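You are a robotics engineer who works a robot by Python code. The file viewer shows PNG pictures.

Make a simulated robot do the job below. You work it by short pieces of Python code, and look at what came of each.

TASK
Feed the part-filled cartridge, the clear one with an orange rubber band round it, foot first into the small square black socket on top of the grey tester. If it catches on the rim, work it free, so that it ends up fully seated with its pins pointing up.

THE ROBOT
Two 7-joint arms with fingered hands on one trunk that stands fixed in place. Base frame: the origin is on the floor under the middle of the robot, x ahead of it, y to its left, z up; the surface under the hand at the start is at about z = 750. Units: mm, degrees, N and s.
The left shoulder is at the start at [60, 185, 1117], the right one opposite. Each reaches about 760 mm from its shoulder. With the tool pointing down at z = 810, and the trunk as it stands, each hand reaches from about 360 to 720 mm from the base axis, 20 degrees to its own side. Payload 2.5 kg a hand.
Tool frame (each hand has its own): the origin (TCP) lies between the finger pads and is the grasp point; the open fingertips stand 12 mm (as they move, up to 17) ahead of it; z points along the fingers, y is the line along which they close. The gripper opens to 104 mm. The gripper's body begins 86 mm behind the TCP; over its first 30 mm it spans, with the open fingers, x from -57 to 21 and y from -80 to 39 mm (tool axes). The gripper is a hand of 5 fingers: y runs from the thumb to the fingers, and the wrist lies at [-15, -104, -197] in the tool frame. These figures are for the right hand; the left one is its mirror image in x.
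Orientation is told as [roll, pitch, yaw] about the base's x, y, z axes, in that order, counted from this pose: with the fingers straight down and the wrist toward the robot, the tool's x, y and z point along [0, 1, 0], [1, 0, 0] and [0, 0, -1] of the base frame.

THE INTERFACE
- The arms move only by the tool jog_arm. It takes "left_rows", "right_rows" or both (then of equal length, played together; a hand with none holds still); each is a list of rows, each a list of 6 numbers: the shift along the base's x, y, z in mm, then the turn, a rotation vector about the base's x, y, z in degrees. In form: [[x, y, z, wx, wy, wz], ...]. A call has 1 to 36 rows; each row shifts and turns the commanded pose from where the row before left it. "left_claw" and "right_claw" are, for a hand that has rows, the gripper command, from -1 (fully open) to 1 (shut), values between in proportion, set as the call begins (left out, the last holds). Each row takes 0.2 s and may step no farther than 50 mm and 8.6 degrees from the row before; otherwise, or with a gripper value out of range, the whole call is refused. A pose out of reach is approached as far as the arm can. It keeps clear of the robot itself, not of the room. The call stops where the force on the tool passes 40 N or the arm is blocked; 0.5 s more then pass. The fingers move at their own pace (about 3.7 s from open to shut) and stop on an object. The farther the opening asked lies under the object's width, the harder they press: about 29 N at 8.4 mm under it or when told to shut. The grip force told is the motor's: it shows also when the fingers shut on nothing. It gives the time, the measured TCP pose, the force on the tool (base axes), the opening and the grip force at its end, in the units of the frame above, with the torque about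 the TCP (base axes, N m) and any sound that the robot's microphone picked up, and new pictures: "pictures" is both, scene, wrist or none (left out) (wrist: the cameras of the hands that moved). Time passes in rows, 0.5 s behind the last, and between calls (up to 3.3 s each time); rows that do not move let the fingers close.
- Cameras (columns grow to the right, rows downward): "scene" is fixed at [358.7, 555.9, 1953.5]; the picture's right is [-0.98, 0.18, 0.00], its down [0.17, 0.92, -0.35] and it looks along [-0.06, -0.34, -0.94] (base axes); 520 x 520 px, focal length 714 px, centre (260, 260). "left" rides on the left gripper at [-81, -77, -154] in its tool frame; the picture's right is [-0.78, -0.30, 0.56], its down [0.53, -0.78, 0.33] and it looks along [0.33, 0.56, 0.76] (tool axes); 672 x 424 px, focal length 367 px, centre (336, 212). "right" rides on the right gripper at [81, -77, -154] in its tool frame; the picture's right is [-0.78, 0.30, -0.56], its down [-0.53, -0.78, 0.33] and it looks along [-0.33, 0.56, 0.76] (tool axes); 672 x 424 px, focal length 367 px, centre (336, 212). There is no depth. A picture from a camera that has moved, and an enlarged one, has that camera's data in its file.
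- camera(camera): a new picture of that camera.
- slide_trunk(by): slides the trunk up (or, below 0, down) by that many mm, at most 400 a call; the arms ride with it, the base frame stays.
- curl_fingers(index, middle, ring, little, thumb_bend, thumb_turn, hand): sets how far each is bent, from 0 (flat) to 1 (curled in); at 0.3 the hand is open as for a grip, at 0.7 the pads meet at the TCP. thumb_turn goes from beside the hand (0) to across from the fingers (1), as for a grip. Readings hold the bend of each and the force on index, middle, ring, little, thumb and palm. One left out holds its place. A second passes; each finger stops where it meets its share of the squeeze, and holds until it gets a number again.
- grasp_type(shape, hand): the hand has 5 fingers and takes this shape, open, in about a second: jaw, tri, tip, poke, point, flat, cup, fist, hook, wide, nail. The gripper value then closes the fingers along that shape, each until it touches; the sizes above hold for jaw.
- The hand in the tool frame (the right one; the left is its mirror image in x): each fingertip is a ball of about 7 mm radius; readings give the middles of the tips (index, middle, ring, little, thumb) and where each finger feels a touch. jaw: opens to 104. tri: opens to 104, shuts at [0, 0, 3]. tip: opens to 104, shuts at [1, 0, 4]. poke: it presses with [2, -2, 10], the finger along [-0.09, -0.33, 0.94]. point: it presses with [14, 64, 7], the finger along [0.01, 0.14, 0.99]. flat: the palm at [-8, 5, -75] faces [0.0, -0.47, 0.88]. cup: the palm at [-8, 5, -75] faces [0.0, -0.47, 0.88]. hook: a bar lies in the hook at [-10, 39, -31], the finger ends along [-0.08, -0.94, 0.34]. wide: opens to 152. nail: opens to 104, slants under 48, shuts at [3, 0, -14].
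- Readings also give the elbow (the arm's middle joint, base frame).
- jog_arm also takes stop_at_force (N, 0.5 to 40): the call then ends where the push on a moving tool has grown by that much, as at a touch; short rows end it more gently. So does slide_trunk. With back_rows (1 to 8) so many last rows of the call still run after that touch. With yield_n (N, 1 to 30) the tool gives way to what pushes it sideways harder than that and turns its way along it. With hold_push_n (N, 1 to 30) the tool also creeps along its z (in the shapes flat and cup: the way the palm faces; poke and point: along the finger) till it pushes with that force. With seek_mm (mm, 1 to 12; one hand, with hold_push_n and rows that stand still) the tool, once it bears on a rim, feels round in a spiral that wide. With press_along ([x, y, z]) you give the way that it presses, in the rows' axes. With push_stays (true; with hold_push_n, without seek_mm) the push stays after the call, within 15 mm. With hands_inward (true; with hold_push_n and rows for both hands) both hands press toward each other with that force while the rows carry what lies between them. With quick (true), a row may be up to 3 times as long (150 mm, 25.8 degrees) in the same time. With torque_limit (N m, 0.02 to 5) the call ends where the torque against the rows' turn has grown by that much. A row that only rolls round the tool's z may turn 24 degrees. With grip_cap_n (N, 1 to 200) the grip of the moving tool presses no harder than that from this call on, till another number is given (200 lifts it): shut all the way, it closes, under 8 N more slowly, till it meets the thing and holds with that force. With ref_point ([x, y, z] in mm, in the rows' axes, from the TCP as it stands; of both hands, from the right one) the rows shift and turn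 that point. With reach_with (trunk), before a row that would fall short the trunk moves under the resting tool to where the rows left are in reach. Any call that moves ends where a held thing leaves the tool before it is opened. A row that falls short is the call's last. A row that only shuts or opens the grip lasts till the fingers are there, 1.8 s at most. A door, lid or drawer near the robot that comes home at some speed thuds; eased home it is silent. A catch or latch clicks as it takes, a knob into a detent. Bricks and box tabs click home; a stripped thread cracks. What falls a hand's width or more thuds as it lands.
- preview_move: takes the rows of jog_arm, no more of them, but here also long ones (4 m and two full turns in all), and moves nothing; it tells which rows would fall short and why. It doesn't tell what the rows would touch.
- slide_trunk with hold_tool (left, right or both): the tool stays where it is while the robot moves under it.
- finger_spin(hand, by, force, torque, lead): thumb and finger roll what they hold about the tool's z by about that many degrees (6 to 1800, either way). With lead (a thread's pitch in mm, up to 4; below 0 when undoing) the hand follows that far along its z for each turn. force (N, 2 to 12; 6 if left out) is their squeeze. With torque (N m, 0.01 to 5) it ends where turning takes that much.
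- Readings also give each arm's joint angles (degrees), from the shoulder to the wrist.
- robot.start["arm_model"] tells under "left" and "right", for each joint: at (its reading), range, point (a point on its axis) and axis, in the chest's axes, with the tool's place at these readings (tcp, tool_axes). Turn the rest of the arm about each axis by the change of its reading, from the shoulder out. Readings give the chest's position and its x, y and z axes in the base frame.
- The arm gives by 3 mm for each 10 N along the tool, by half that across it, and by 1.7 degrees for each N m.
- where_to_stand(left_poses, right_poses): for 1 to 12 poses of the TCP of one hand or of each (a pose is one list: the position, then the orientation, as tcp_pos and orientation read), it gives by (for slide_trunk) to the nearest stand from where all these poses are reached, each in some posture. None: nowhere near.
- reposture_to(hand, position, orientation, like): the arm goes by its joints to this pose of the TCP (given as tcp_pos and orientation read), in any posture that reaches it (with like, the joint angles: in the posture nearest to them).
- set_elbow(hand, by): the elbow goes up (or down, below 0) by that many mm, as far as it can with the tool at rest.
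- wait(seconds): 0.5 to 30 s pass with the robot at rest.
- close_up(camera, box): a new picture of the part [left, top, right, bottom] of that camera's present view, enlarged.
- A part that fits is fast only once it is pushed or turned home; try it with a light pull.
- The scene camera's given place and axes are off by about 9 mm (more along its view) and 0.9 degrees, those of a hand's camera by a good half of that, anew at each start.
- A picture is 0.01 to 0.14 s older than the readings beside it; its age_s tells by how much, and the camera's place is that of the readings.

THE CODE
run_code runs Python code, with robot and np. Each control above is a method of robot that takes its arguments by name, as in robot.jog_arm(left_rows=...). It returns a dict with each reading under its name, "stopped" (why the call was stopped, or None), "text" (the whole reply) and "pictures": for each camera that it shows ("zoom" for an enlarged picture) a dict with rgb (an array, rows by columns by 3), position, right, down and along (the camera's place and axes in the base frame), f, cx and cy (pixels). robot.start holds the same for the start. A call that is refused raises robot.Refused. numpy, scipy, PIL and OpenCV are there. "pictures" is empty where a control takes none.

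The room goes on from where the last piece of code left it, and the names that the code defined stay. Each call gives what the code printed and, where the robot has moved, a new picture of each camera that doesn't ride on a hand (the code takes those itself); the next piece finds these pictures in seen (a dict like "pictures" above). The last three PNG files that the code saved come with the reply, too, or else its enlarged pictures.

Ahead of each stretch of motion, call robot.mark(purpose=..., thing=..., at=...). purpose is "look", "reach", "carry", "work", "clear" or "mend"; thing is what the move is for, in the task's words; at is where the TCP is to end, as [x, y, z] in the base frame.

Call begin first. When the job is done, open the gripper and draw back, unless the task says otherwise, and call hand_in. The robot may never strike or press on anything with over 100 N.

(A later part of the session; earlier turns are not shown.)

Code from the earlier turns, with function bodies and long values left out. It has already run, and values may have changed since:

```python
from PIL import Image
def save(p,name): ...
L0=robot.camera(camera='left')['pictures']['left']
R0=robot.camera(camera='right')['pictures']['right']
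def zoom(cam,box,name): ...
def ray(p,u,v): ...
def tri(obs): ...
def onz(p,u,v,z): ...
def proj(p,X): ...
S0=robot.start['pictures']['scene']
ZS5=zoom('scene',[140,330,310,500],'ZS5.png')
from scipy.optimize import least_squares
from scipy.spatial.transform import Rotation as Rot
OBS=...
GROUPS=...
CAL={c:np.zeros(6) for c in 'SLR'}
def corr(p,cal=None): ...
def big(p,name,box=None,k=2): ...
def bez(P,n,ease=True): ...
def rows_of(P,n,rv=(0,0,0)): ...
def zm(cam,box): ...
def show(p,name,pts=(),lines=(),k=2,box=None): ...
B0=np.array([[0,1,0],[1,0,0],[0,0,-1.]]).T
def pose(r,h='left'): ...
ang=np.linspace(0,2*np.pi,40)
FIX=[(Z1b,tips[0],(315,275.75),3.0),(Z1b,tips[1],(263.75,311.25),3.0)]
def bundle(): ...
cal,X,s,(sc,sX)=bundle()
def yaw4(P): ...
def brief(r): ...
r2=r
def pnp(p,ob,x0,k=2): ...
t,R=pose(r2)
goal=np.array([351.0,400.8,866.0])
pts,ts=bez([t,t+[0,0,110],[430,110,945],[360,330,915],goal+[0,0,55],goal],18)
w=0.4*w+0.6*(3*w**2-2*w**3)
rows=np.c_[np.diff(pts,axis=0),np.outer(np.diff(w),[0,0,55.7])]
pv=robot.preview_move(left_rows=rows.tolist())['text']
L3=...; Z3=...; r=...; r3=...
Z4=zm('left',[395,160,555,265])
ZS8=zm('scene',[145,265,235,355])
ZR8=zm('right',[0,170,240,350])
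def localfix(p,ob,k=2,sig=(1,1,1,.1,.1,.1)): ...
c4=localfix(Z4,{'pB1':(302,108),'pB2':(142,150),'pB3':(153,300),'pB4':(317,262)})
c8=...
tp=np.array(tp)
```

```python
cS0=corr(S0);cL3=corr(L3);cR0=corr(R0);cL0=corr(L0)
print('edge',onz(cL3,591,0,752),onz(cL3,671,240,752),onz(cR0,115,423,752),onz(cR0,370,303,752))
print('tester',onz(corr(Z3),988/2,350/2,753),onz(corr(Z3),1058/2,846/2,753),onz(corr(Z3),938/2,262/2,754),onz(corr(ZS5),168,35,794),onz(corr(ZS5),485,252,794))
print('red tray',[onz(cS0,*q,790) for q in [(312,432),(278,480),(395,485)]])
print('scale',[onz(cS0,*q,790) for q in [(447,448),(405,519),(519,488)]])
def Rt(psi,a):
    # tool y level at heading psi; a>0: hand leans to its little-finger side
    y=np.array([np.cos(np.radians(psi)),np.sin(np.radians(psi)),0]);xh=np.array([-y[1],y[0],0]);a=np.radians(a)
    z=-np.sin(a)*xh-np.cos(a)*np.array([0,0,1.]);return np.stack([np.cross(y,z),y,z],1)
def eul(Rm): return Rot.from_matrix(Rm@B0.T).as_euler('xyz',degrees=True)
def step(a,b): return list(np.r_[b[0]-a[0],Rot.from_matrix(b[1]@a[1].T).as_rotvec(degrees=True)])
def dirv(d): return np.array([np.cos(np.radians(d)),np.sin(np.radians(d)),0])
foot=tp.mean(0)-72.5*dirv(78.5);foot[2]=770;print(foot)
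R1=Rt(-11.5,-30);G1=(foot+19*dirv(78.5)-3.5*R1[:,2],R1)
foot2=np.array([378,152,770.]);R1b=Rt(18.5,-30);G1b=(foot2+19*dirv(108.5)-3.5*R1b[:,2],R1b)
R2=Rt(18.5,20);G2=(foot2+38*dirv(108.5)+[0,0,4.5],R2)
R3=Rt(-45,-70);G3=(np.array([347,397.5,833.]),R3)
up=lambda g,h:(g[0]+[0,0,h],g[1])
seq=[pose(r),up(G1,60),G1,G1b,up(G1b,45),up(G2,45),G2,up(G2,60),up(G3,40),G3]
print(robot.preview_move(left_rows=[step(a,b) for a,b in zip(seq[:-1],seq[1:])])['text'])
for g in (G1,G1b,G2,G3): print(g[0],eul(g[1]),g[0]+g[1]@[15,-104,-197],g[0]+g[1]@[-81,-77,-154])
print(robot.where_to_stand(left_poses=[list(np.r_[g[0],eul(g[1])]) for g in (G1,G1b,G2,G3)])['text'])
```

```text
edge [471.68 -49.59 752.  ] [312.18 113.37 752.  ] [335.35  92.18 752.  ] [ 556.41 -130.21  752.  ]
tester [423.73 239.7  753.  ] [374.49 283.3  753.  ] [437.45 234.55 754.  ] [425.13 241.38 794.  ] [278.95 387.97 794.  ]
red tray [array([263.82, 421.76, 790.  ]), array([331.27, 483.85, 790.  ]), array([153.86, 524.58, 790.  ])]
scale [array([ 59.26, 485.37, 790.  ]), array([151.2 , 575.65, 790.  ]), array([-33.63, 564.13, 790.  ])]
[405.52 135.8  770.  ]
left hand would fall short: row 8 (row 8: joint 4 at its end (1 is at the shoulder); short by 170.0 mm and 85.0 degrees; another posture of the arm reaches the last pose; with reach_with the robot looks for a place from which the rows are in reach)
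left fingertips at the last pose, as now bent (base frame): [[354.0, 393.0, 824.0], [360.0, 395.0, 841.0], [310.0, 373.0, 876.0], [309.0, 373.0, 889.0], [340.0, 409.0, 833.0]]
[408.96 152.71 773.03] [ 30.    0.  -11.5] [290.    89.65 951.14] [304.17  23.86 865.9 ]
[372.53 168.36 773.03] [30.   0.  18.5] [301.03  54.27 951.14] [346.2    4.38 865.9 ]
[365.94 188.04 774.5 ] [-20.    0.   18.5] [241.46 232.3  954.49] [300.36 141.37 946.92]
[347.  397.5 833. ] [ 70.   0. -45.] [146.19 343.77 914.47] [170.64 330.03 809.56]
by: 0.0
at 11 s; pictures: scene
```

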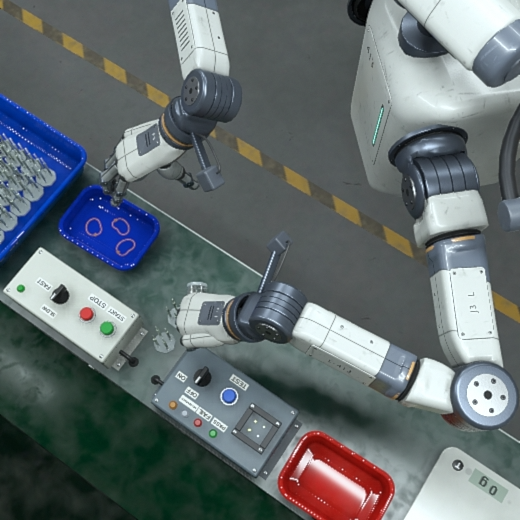

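```python
from scipy.spatial.transform import Slerp
def path(r,ctrl,g,n,w0=0.0,w1=1.0):
    t,R=pose(r);pts,ts=bez([t]+list(ctrl)+[g[0]],n)
    w=np.clip((ts-w0)/(w1-w0),0,1)
    if w0>0 or w1<1: w=0.6*w+0.4*(3*w**2-2*w**3)
    rv=Rot.from_matrix(g[1]@R.T).as_rotvec(degrees=True)
    return np.c_[np.diff(pts,axis=0),np.outer(np.diff(w),rv)].tolist()
claw=lambda w:1-w/52.
robot.mark(purpose='mend',thing='part-filled cartridge',at=G1[0].tolist())
r=robot.slide_trunk(by=100,hold_tool='left');brief(r);print(r['left_joint angles'],r['right_tcp_pos'])
pre=(G1[0]-42*R1[:,2],R1)
rows=path(r,[[392,170,915],G1[0]-110*R1[:,2]],pre,10,0,0.9)
pv=robot.preview_move(left_rows=rows)['text'];print(pv)
if pv.startswith('every row'):
    r=robot.jog_arm(left_rows=rows,left_claw=claw(48),pictures='wrist');brief(r);r4=r
    L5=r['pictures']['left'];L5['cam']='L';save(L5,'L5.png')
    Z5=zm('left',[250,200,490,390]);show(Z5,'Z5.png',[X[k] for k in OBS if k[:2] in('pA','pB')]+list(tp))
    R5=robot.camera(camera='right')['pictures']['right'];R5['cam']='R';save(R5,'R5.png')
```

```text
None {'tcp_pos': [391.7, 257.8, 918.8], 'orientation': [-0.2, 0.0, -22.8], 'force': [-0.2, 0.6, -0.2], 'torque': [-0.03, 0.02, -0.02], 'grip_width': 0.1, 'grip_force': 2.4, 'bend': [0.7, 0.71, 0.99, 1.0, 0.7, 1.0], 'finger forces': [0.0, 0.1, 0.0, 0.0, 0.0, 0.1], 'fingertips': [[-8.9, 3.2, 4.1], [7.3, 3.9, 3.8], [25.8, -6.7, -60.8], [36.5, -7.1, -67.2], [0.9, -5.0, 3.0]]} ['time: 12.6']
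[-3.9, 72.8, -9.9, 122.7, 59.7, -51.8, 14.3] [438.8, 60.8, 1103.9]
every row is in reach
left fingertips at the last pose, as now bent (base frame): [[405.0, 126.0, 802.0], [409.0, 139.0, 812.0], [395.0, 124.0, 876.0], [396.0, 131.0, 886.0], [398.0, 134.0, 808.0]]
None {'tcp_pos': [403.8, 132.2, 810.7], 'orientation': [29.7, 0.0, -11.6], 'force': [0.2, 0.1, -0.1], 'torque': [-0.03, 0.01, 0.02], 'grip_width': 46.8, 'grip_force': 0.0, 'bend': [0.51, 0.51, 0.95, 0.96, 0.53, 1.0], 'finger forces': [0.1, 0.1, 0.0, 0.0, 0.1, 0.0], 'fingertips': [[-9.1, 30.9, 5.0], [8.3, 31.1, 3.7], [24.6, -7.3, -55.1], [36.6, -8.3, -62.2], [0.5, -32.2, 2.6]]} ['time: 15.1', "left joints allow a turn about the tool's z of: [220.0, -70.0]"]
at 15 s; pictures: scene, L5.png, Z5.png, R5.png
```

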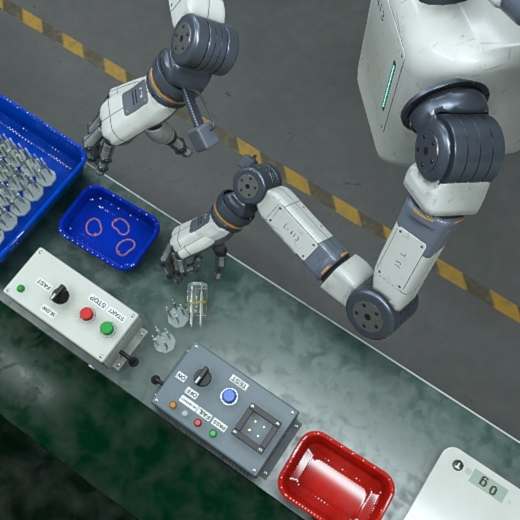

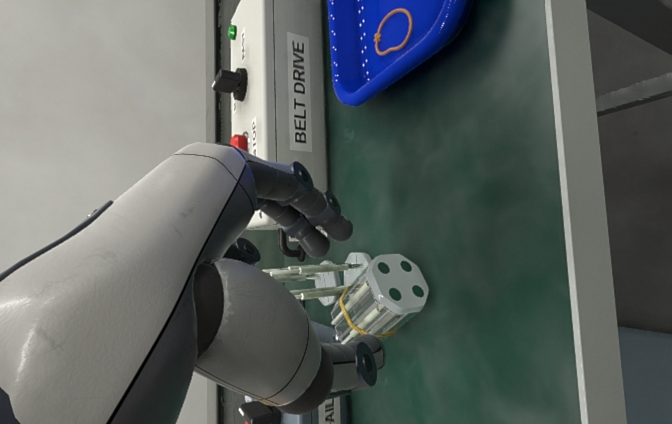

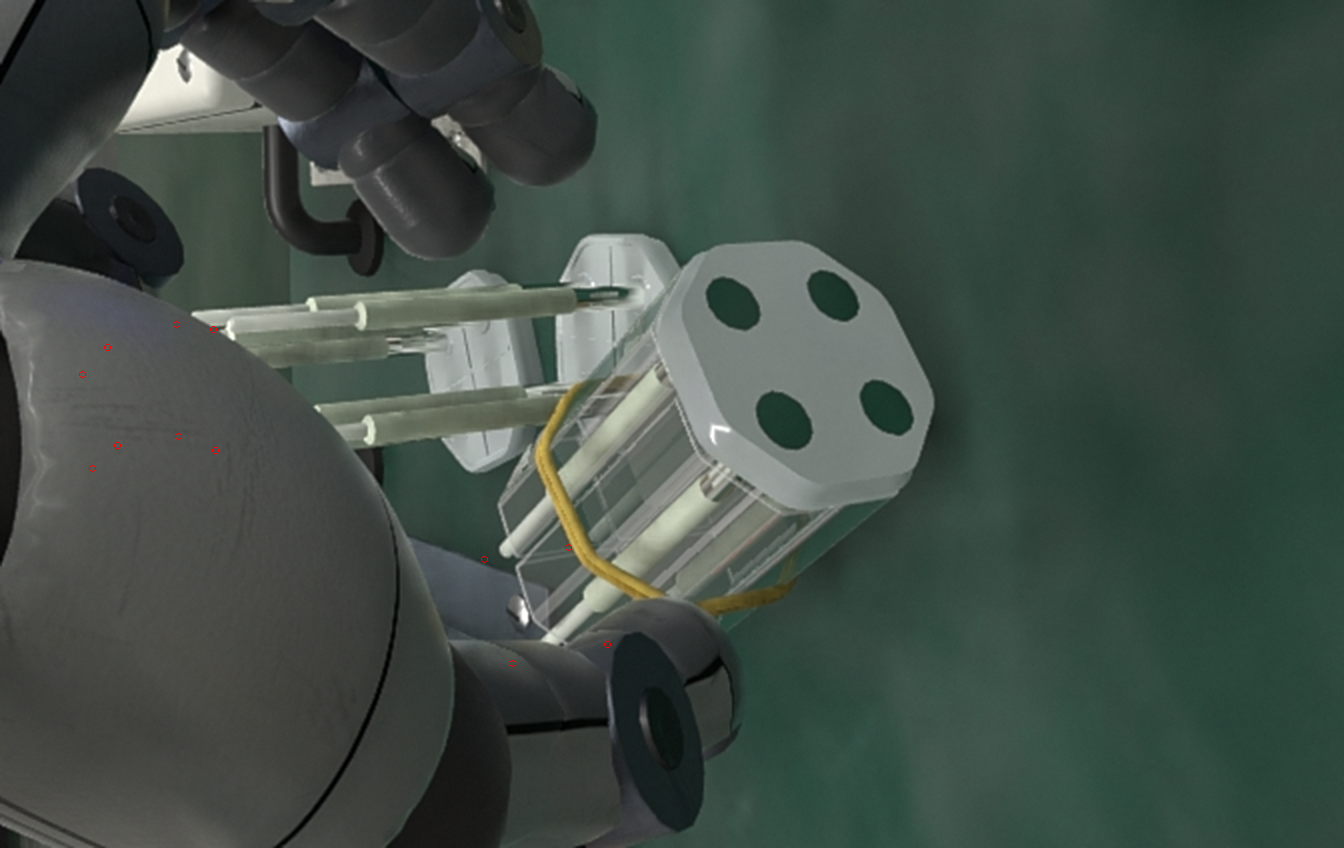

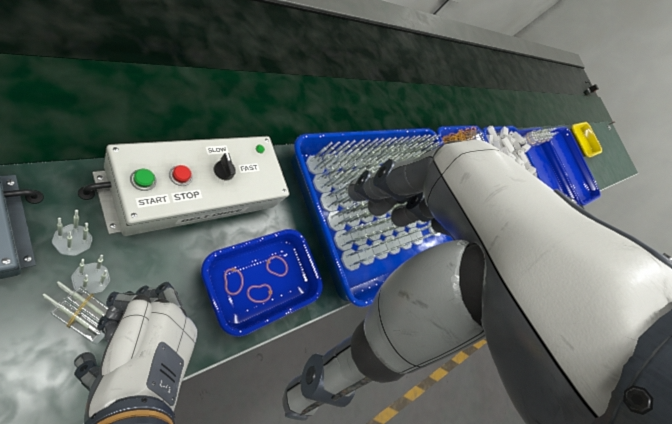

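```python
for k,uv in {'pB1':(302,108),'pB2':(142,150),'pB3':(153,300),'pB4':(317,262)}.items(): OBS[k].append((Z4,uv[0]/2,uv[1]/2))
OBS['t1'].append((Z3,825/2,346/2))
OBS['pB1'].append((Z5,232/2,327/2))
OBS['q1']=[(Z4,409/2,637/2),(ZR8,261/2,427/2),(Z5,506/2,551/2)]
for k,uv in {'pB1':(540,354),'pB2':(517,266),'pB3':(406,286),'pB4':(429,377),'pA3':(268,42),'pA1':(429,78),'cb1':(698,50),'f1':(572,125)}.items(): OBS[k].append((ZR8,uv[0]/2,uv[1]/2))
vkey=lambda p:(p['cam'],)+tuple(np.round(p['position'],1))
def withv(c,e):
    q=dict(c);Rr=Rot.from_rotvec(np.radians(e[3:])).as_matrix();q['position']=c['position']+e[:3]
    for a in('right','down','along'): q[a]=Rr@c[a]
    return q
def bundle2():
    names=list(OBS);X0=np.array([tri([(corr(p),u,v) for p,u,v in OBS[n]])[0] for n in names])
    views=sorted({vkey(p) for n in names for p,_,_ in OBS[n] if p['cam']!='S'});nv=len(views)
    def un(x): return {c:x[6*i:6*i+6] for i,c in enumerate('SLR')},dict(zip(views,x[18:18+6*nv].reshape(-1,6))),dict(zip(names,x[18+6*nv:].reshape(-1,3)))
    def res(x):
        cal,V,X=un(x);r=[];cache={}
        for n in names:
            for p,u,v in OBS[n]:
                if id(p) not in cache: cache[id(p)]=withv(corr(p,cal),V.get(vkey(p),np.zeros(6)))
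                r+=list((proj(cache[id(p)],X[n])-[u,v])/1.0)
        for p,P,uv,sg in FIX: r+=list((proj(corr(p,cal),P)-uv)/(2*sg))
        for g in GROUPS:
            zs=np.array([X[n][2] for n in g]);r+=list((zs-zs.mean())/0.15)
        for e in V.values(): r+=list(e/[.6,.6,.6,.08,.08,.08])
        r+=list(cal['S']/[5,5,8,.52,.52,.52])+list(cal['L']/[3,3,4,.3,.3,.3])+list(cal['R']/[3,3,4,.3,.3,.3])
        return np.array(r)
    s=least_squares(res,np.r_[CAL['S'],CAL['L'],CAL['R'],np.zeros(6*nv),X0.ravel()]);return un(s.x)+(s,)
cal,V,X,s=bundle2();CAL.update(cal)
print(cal,np.sqrt(np.mean(s.fun**2)),np.abs(s.fun).max())
for k,e in V.items(): print(k[0],np.array(k[1:]),e)
for n in ('pB1','pB4','q1','s1','s3','c1','f1','t1'): print(n,X[n])
c4=withv(corr(Z4),V[vkey(Z4)]);c8=withv(corr(ZR8),V[vkey(ZR8)]);c5=withv(corr(Z5),V[vkey(Z5)])
tp=np.array([tri([(c4,a[0]/2,a[1]/2),(c8,b[0]/2,b[1]/2)])[0] for a,b in [((409,637),(261,427)),((458,677),(262,446)),((509,749),(176,496)),((558,787),(183,514))]]);print(tp.mean(0))
def fres(x,c):
    v=dirv(-11.5);return np.concatenate([proj(c,x+8.15*a*v+[0,0,8.15*b])-np.array(uv)/2 for a,b,uv in[(1,1,(733,303)),(1,-1,(833,296)),(-1,1,(784,420)),(-1,-1,(887,407))]]+[[(x[2]-tp[:,2].mean())/0.5]])
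sf=least_squares(fres,foot,args=(c5,));print(sf.x,sf.fun,np.linalg.norm(tp.mean(0)-sf.x))
t,R=pose(r4);tips=[t+R@np.array(f) for f in r4['left_fingertips']]
ZS9=zm('scene',[150,240,240,335]);c=corr(ZS9)
show(ZS9,'ZS9.png',tips+list(tp)+[sf.x],[[T+7*(c['right']*np.cos(a)+c['down']*np.sin(a)) for a in ang] for T in tips])
ZR9=zm('right',[20,250,220,400]);c=corr(ZR9)
show(ZR9,'ZR9.png',tips+list(tp)+[sf.x],[[T+7*(c['right']*np.cos(a)+c['down']*np.sin(a)) for a in ang] for T in tips])
```

```text
{'S': array([-0.97, -2.86, -4.21,  0.24, -0.61,  0.22]), 'L': array([-1.38, -3.12,  7.49, -0.43,  0.2 ,  0.16]), 'R': array([-1.85,  1.86, -2.88,  0.06, -0.07,  0.35])} 0.4217852930058757 1.873090303372354
L [ 288.5  212.  1075.2] [-0.12  0.61 -0.42  0.06  0.03  0.01]
L [ 298.   299.9 1156.3] [-0.07 -0.16  0.07 -0.04  0.02  0.03]
L [298.3   3.4 902.8] [ 0.43 -0.25  0.46  0.02 -0.02 -0.03]
L [ 345.3  116.6 1016.6] [-0.13 -0.21 -0.13 -0.01  0.01 -0.01]
R [ 361.4  142.7 1159.1] [-0.12  0.05  0.01  0.   -0.01  0.  ]
R [ 361.5  142.7 1159.1] [ 0.   -0.02 -0.02  0.02  0.   -0.02]
pB1 [450.25 171.7  822.23]
pB4 [438.57 183.25 822.27]
q1 [429.5  205.29 774.84]
s1 [384.97 401.23 803.74]
s3 [315.43 401.41 803.73]
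c1 [361.59 401.91 794.14]
f1 [516.67 200.4  752.45]
t1 [424.95 250.74 793.  ]
[421.12 206.89 767.87]
[406.23 133.85 767.78] [-0.17 -0.23  0.33 -0.45 -0.22  0.19 -0.01  0.46 -0.19] 74.54089832941797
at 15 s; pictures: ZS9.png, ZR9.png
```

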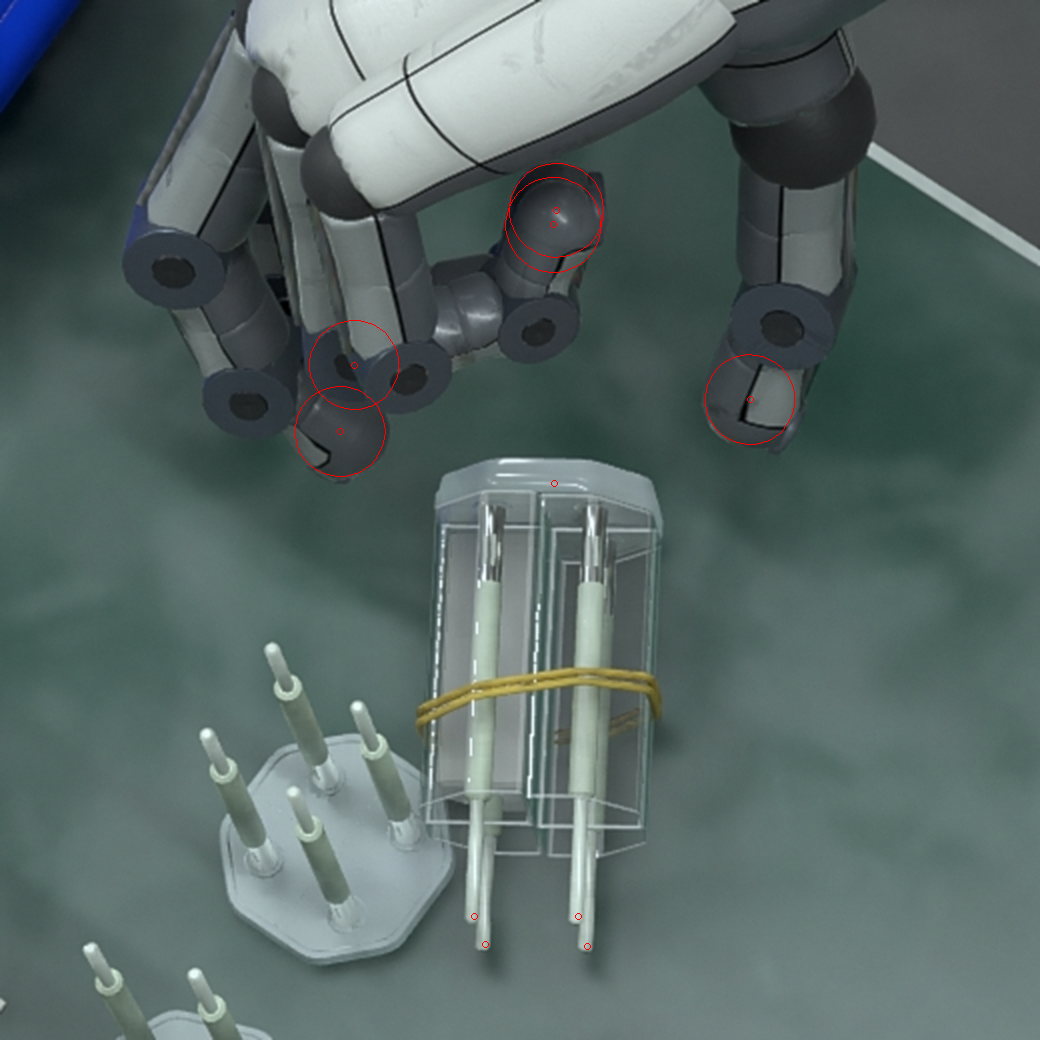

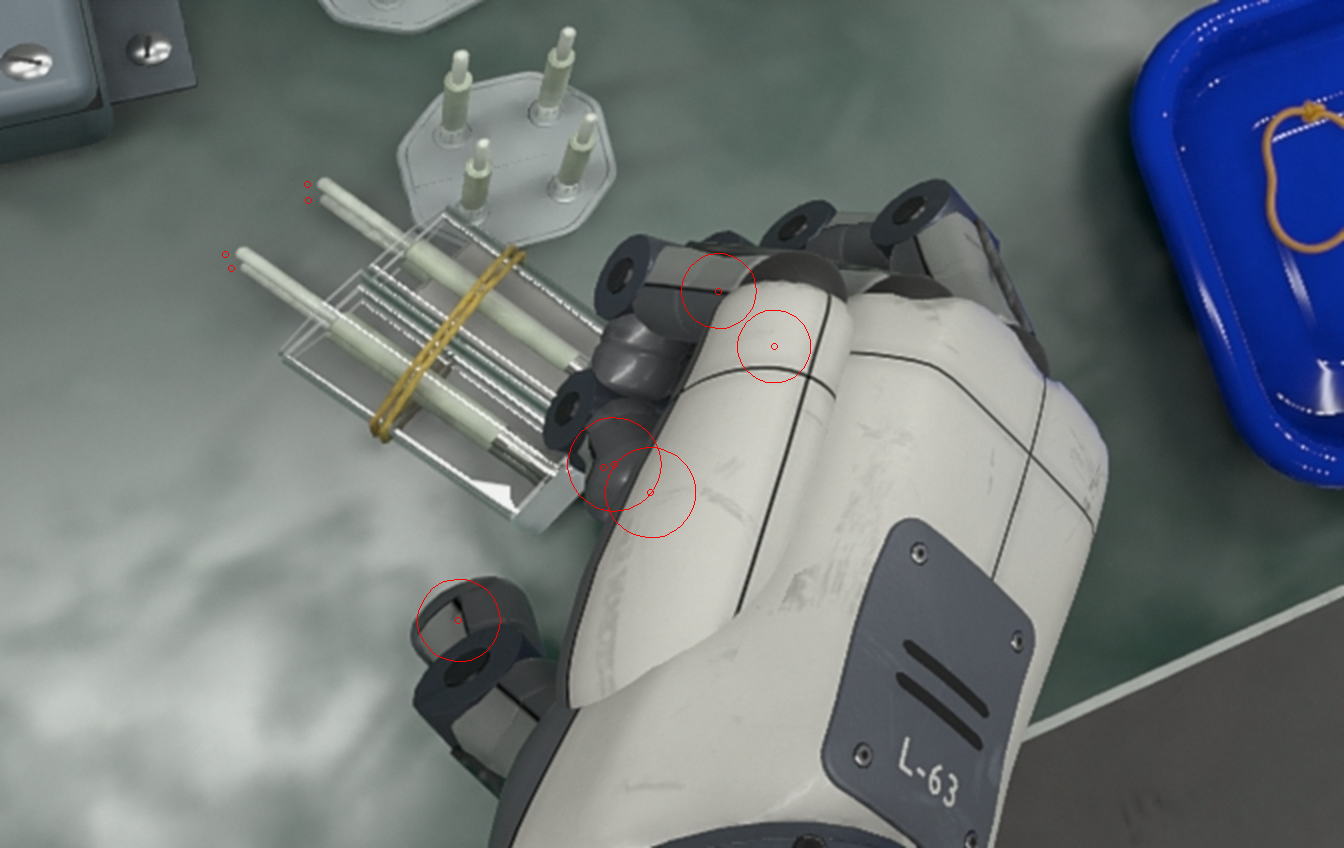

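```python
foot=np.array([406.3,133.9,767.7])
G1=(foot+21*dirv(78.5)-3.6*R1[:,2],R1)
robot.mark(purpose='mend',thing='part-filled cartridge',at=G1[0].tolist())
r=robot.jog_arm(left_rows=path(r,[],G1,5));brief(r)
if r['stopped'] is None and max(r['left_finger forces'])<1 and np.linalg.norm(r['left_force'])<2:
    r=robot.jog_arm(left_rows=[[0]*6],left_claw=claw(26),grip_cap_n=18,pictures='wrist');brief(r);r5=r
    Z6=zm('left',[230,170,470,360]);show(Z6,'Z6.png',[foot+8.15*a*dirv(-11.5)+[0,0,8.15*b] for a in(1,-1) for b in (1,-1)])
    ZS10=zm('scene',[150,250,240,340]);show(ZS10,'ZS10.png',list(tp))
```

```text
None {'tcp_pos': [409.5, 151.9, 770.9], 'orientation': [30.5, 0.3, -11.6], 'force': [-0.6, 0.4, 0.3], 'torque': [-0.02, -0.01, -0.02], 'grip_width': 46.8, 'grip_force': 0.0, 'bend': [0.51, 0.51, 0.95, 0.96, 0.53, 1.0], 'finger forces': [0.1, 0.0, 0.0, 0.1, 0.0, 0.0], 'fingertips': [[-9.1, 30.9, 5.0], [8.3, 31.1, 3.7], [24.6, -7.3, -55.1], [36.6, -8.3, -62.2], [0.5, -32.2, 2.6]]} ['time: 16.5', "left joints allow a turn about the tool's z of: [160.0, -70.0]"]
None {'tcp_pos': [409.6, 152.0, 771.0], 'orientation': [30.5, 0.3, -11.6], 'force': [0.2, 0.6, 0.8], 'mean force': [0.23, -0.29, 0.13], 'torque': [-0.01, 0.01, -0.02], 'grip_width': 31.5, 'grip_force': 18.4, 'bend': [0.58, 0.58, 0.98, 0.99, 0.58, 1.0], 'finger forces': [7.8, 8.2, 0.1, 0.1, 16.0, 0.0], 'fingertips': [[-8.3, 23.6, 4.2], [9.7, 21.9, 4.5], [24.9, -7.3, -60.5], [36.8, -7.3, -65.8], [0.9, -21.8, 2.7]], 'touch': [[-9.1, 17.7, 3.8], [9.4, 18.5, 4.3], None, None, [0.0, -17.4, 2.7]]} ['time: 17.8', "left joints allow a turn about the tool's z of: [160.0, -70.0]"]
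at 18 s; pictures: scene, Z6.png, ZS10.png
```

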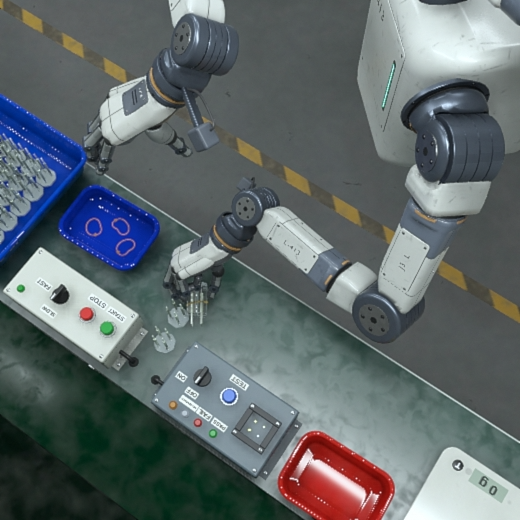

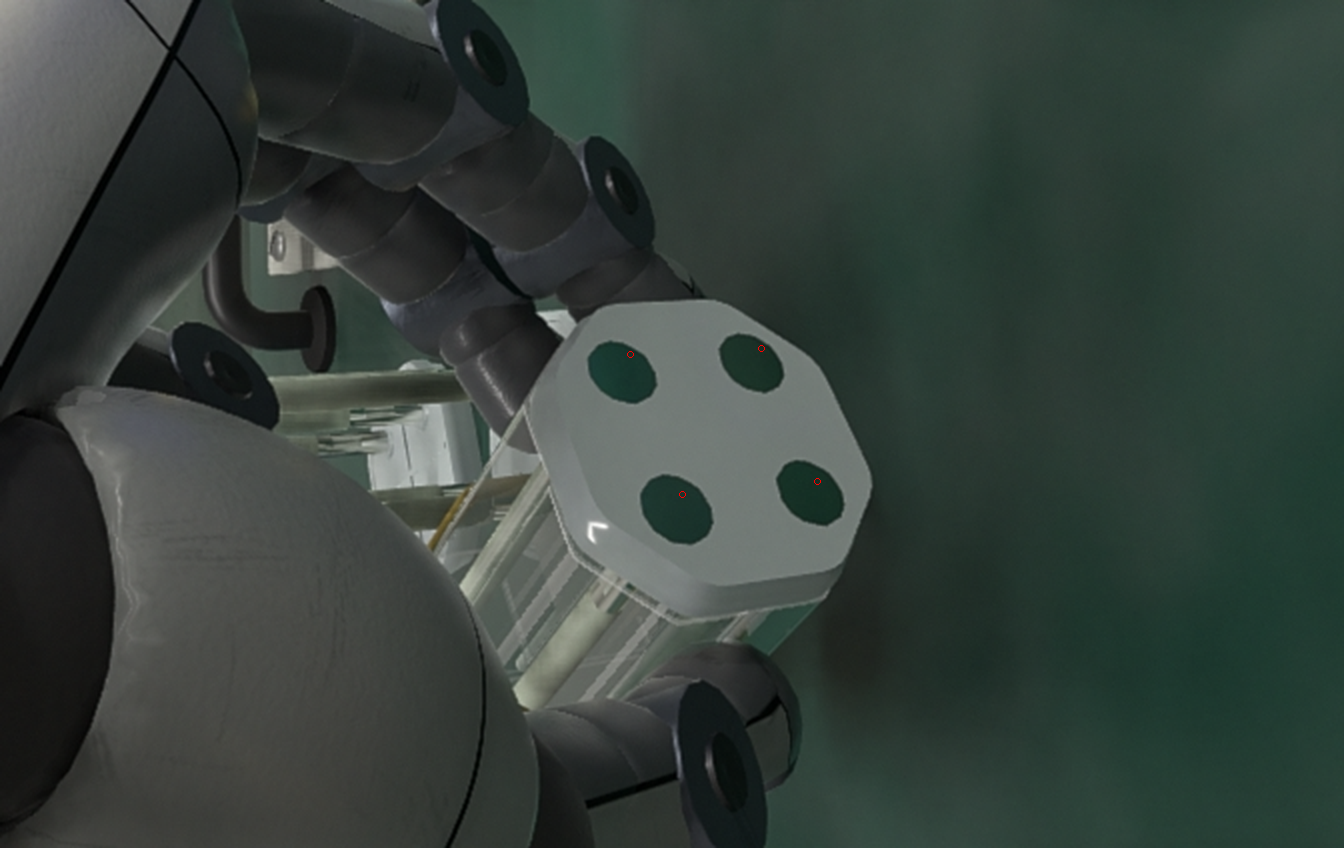

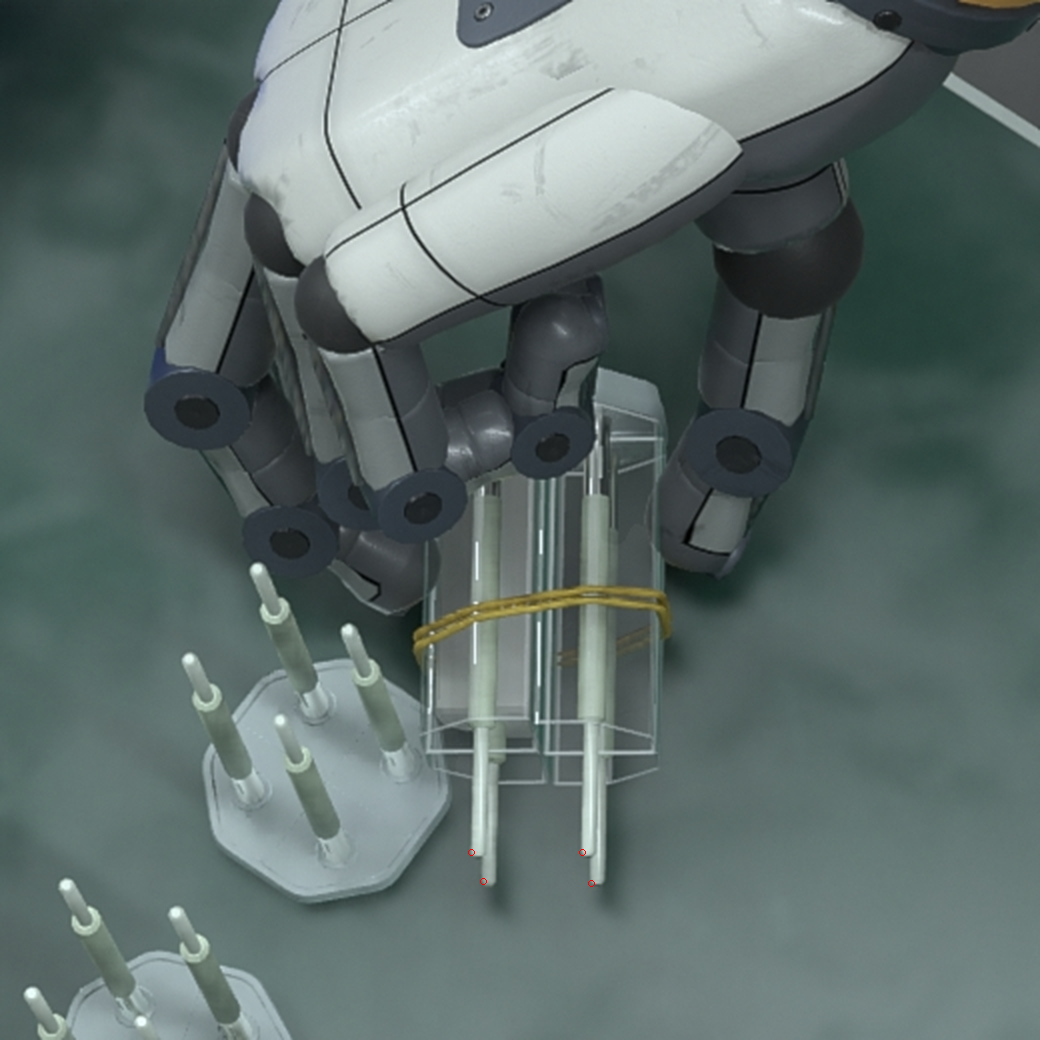

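```python
t,R=pose(r);v=dirv(-11.5)
g=(t-58*v+[0,0,4],R)
robot.mark(purpose='mend',thing='part-filled cartridge',at=(t-58*v).tolist())
r=robot.jog_arm(left_rows=path(r,[t-6*v+[0,0,9],t-45*v+[0,0,7]],g,7)+[[0]*6]*3);brief(r);r6=r
Z7=zm('left',[230,170,470,360])
show(Z7,'Z7.png')
Image.fromarray(np.dstack([Z6['rgb'][...,1],Z7['rgb'][...,1],Z7['rgb'][...,1]])).resize((1344,848)).save('d.png')
```

```text
None {'tcp_pos': [353.1, 163.6, 774.4], 'orientation': [30.5, 0.3, -11.5], 'force': [-0.1, 0.7, 0.0], 'mean force': [0.09, -0.13, 0.31], 'torque': [0.0, 0.02, 0.02], 'grip_width': 30.5, 'grip_force': 15.6, 'bend': [0.58, 0.59, 1.0, 1.0, 0.58, 1.0], 'finger forces': [7.4, 7.3, 0.1, 0.0, 14.8, 0.0], 'fingertips': [[-7.9, 22.1, 4.0], [9.7, 21.9, 4.5], [23.9, -4.8, -66.1], [37.4, -5.8, -70.9], [0.1, -23.7, 2.6]], 'touch': [[-9.1, 18.5, 3.7], [8.9, 16.4, 3.9], None, None, [0.0, -18.7, 3.2]]} ['time: 20.0', "left joints allow a turn about the tool's z of: [240.0, -80.0]"]
at 20 s; pictures: scene, Z7.png, d.png
```

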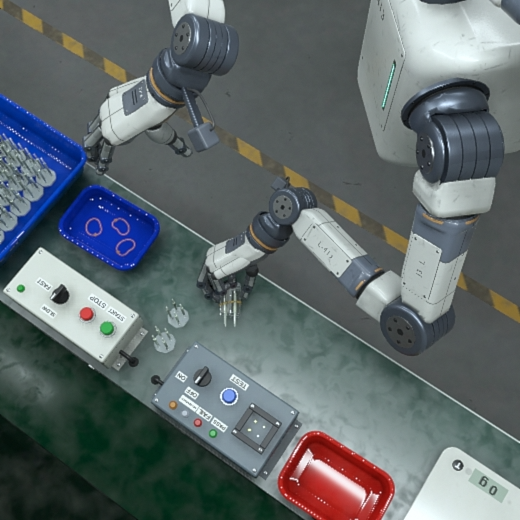

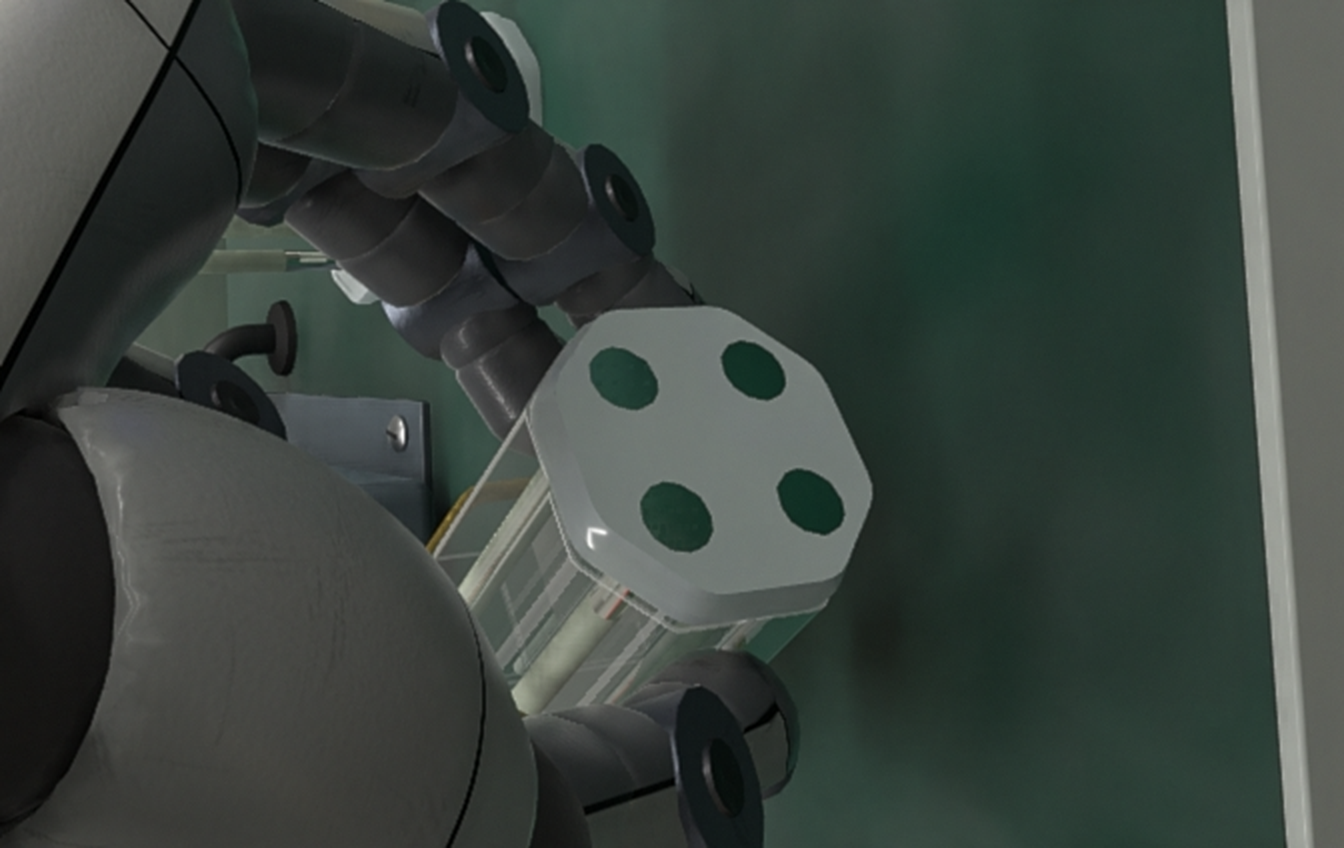

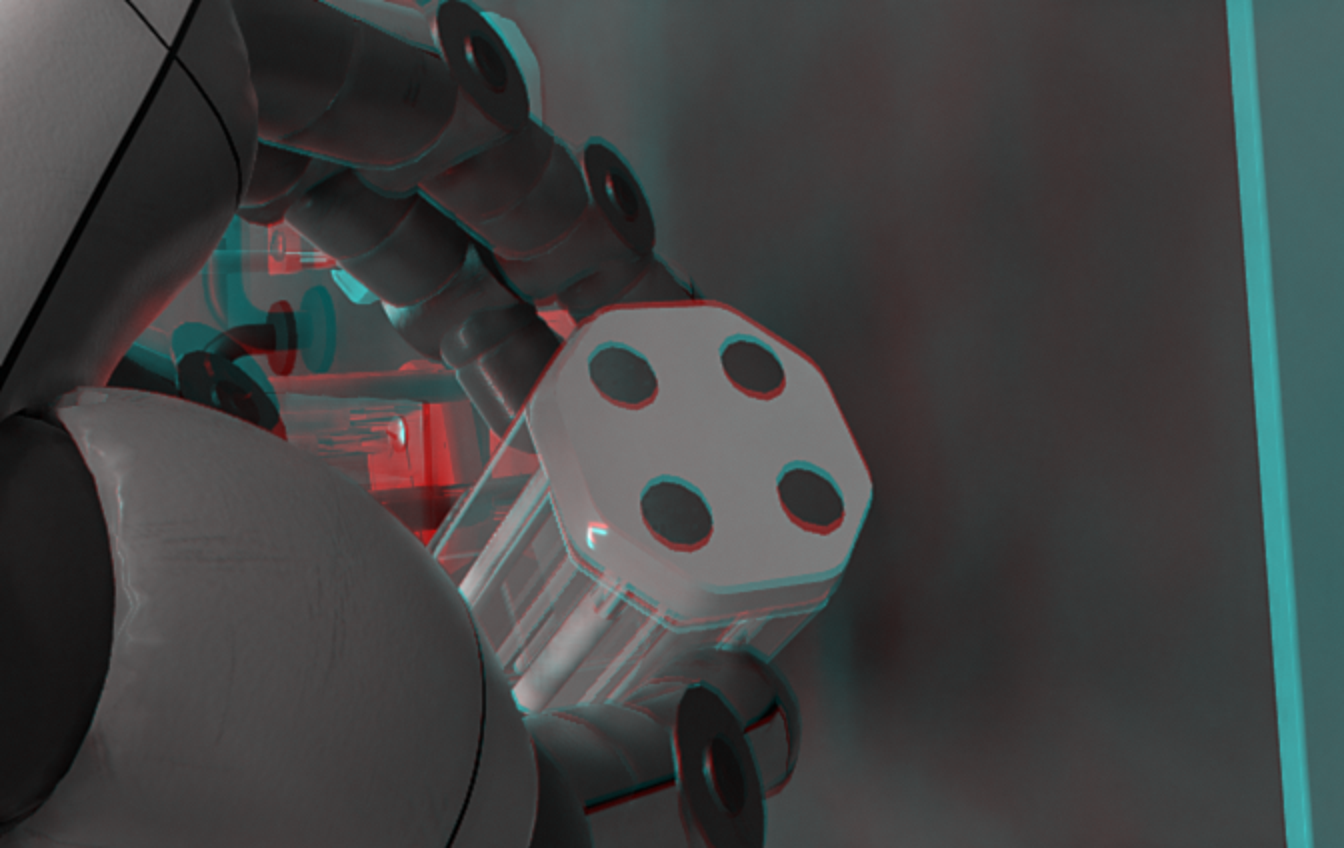

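```python
def ontool(p,uv,r,x):
    t,R=pose(r);o,d=ray(corr(p),uv[0]/2,uv[1]/2);o=R.T@(o-t);d=R.T@d;return o+d*(x-o[0])/d[0]
print('ring DIP',[ontool(Z6,(228,374),r5,x) for x in (15,18,21)],[ontool(Z5,(133,218),r4,x) for x in (15,18,21)])
print('ring PIP',[ontool(ZS10,(360,495),r5,x) for x in (31,34,37)])
print('little PIP',[ontool(ZS10,(420,508),r5,x) for x in (45,48,51)])
print('little DIP',[ontool(ZS10,(551,446),r5,x) for x in (42,45,48)])
print('mid PIP',[ontool(ZS10,(196,410),r5,x) for x in (15,18,21)])
print('mid DIP',[ontool(ZS10,(290,541),r5,x) for x in (15,18)])
print('idx PIP',[ontool(Z6,(486,57),r5,x) for x in (-19,-22)])
print('thumb IP',[ontool(ZS10,(738,453),r5,x) for x in (6,9)],[ontool(Z6,(724,766),r5,x) for x in (-9,-12)])
t,R=pose(r);foot2=foot-58*v-1.5*v
R2=Rt(-11.5,22);G2=(foot2+37*dirv(78.5)-3.6*R2[:,2],R2)
R3=Rt(-45,-68);Sc=np.mean([X['s%d'%i] for i in (1,2,3,4)],0);print(Sc,yaw4(np.array([X['s%d'%i] for i in (1,2,3,4)])))
G3=(np.r_[Sc[:2],792.5+37]-3.6*R3[:,2],R3)
seq=[pose(r),G2,up(G2,70),up(G3,40),G3,(G3[0]-50*R3[:,2],R3)]
print(robot.preview_move(left_rows=[step(a,b) for a,b in zip(seq[:-1],seq[1:])])['text'])
```

```text
ring DIP [array([ 15.  ,  14.82, -41.52]), array([ 18.  ,  17.57, -38.02]), array([ 21.  ,  20.32, -34.51])] [array([ 15.  ,  19.75, -38.45]), array([ 18.  ,  22.58, -34.97]), array([ 21.  ,  25.41, -31.49])]
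ring PIP [array([ 31.  ,  23.48, -28.54]), array([ 34.  ,  22.95, -31.2 ]), array([ 37.  ,  22.42, -33.85])]
little PIP [array([ 45. ,  12.5, -38.6]), array([ 48.  ,  12.  , -41.26]), array([ 51.  ,  11.5 , -43.93])]
little DIP [array([ 42.  ,  -6.7 , -48.19]), array([ 45.  ,  -7.14, -50.81]), array([ 48.  ,  -7.58, -53.43])]
mid PIP [array([ 15.  ,  49.41, -30.66]), array([ 18.  ,  48.8 , -33.27]), array([ 21.  ,  48.19, -35.87])]
mid DIP [array([15. , 37.5, -5. ]), array([18.  , 36.94, -7.68])]
idx PIP [array([-19.  ,  35.15, -33.65]), array([-22.  ,  29.74, -39.61])]
thumb IP [array([  6.  , -29.43, -15.84]), array([  9.  , -29.77, -18.47])] [array([ -9.  , -33.09, -15.4 ]), array([-12.  , -34.7 , -21.28])]
[350.16 401.43 803.71] 44.88194269111783
every row is in reach
left fingertips at the last pose, as now bent (base frame): [[330.0, 351.0, 841.0], [335.0, 356.0, 857.0], [274.0, 334.0, 898.0], [273.0, 334.0, 911.0], [300.0, 385.0, 848.0]]
at 20 s; pictures: scene
```

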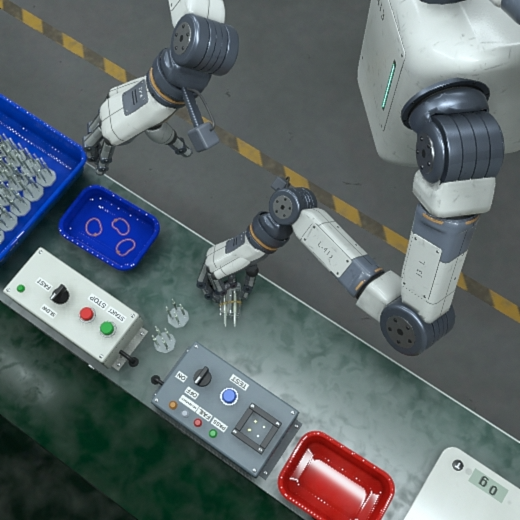

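```python
t,R=pose(r);u=dirv(78.5)
g=(np.r_[(t-10*u)[:2],770.8],R)
robot.mark(purpose='mend',thing='part-filled cartridge',at=g[0].tolist())
r=robot.jog_arm(left_rows=path(r,[t-10*u],g,3));brief(r)
r=robot.jog_arm(left_rows=[[0]*6],left_claw=claw(48));brief(r)
foot2=foot-58.7*v-10*u
R2=Rt(-11.5,28);G2=(foot2+40*u-3.6*R2[:,2],R2)
if r['stopped'] is None and r['left_grip_width']>43:
    robot.mark(purpose='mend',thing='part-filled cartridge',at=G2[0].tolist())
    t,R=pose(r)
    r=robot.jog_arm(left_rows=path(r,[(t+G2[0])/2+[0,0,6]],G2,10));brief(r);r7=r
    Z8=zm('left',[230,170,470,360]);show(Z8,'Z8.png',[foot2+17.5*a*v+[0,0,8.6*b]+s_*u for a in(1,-1) for b in (1,-1) for s_ in(4,56)])
    ZR10=zm('right',[0,290,160,420]);show(ZR10,'ZR10.png')
```

```text
None {'tcp_pos': [351.5, 154.1, 771.2], 'orientation': [30.5, 0.2, -11.5], 'force': [-0.3, 0.3, -0.5], 'torque': [0.01, 0.04, 0.03], 'grip_width': 30.5, 'grip_force': 15.2, 'bend': [0.59, 0.59, 1.0, 1.0, 0.58, 1.0], 'finger forces': [7.2, 7.5, 0.0, 0.0, 14.6, 0.0], 'fingertips': [[-8.8, 22.6, 5.0], [9.7, 21.9, 4.5], [23.9, -4.8, -66.1], [37.4, -5.8, -70.9], [0.1, -23.7, 2.6]], 'touch': [[-8.9, 17.9, 4.6], [9.0, 16.8, 4.2], None, None, [-0.3, -17.7, 2.4]]} ['time: 21.0', "left joints allow a turn about the tool's z of: [240.0, -70.0]"]
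None {'tcp_pos': [351.4, 154.2, 771.2], 'orientation': [30.5, 0.2, -11.6], 'force': [-0.2, 0.1, 0.1], 'mean force': [0.0, 0.0, 0.09], 'torque': [-0.01, 0.04, 0.01], 'grip_width': 48.2, 'grip_force': 0.1, 'bend': [0.52, 0.51, 0.96, 0.97, 0.51, 1.0], 'finger forces': [0.0, 0.0, 0.0, 0.0, 0.0, 0.1], 'fingertips': [[-8.4, 31.2, 4.3], [8.2, 30.8, 3.6], [24.3, -6.0, -57.2], [36.9, -7.7, -63.4], [-0.8, -33.3, 3.6]]} ['time: 22.3', "left joints allow a turn about the tool's z of: [240.0, -70.0]"]
None {'tcp_pos': [354.2, 174.6, 770.0], 'orientation': [-28.3, 0.3, -10.9], 'force': [1.0, 1.1, -0.7], 'torque': [0.0, 0.01, 0.01], 'grip_width': 47.9, 'grip_force': 0.1, 'bend': [0.52, 0.51, 0.95, 0.96, 0.51, 1.0], 'finger forces': [0.0, 0.0, 0.1, 0.0, 0.0, 0.1], 'fingertips': [[-8.4, 31.2, 4.3], [8.2, 30.8, 3.6], [25.7, -6.6, -55.2], [36.2, -9.2, -61.8], [-0.4, -32.2, 3.3]]} ['time: 25.5', "left joints allow a turn about the tool's z of: [0.0, -170.0]"]
at 25 s; pictures: scene, Z8.png, ZR10.png
```

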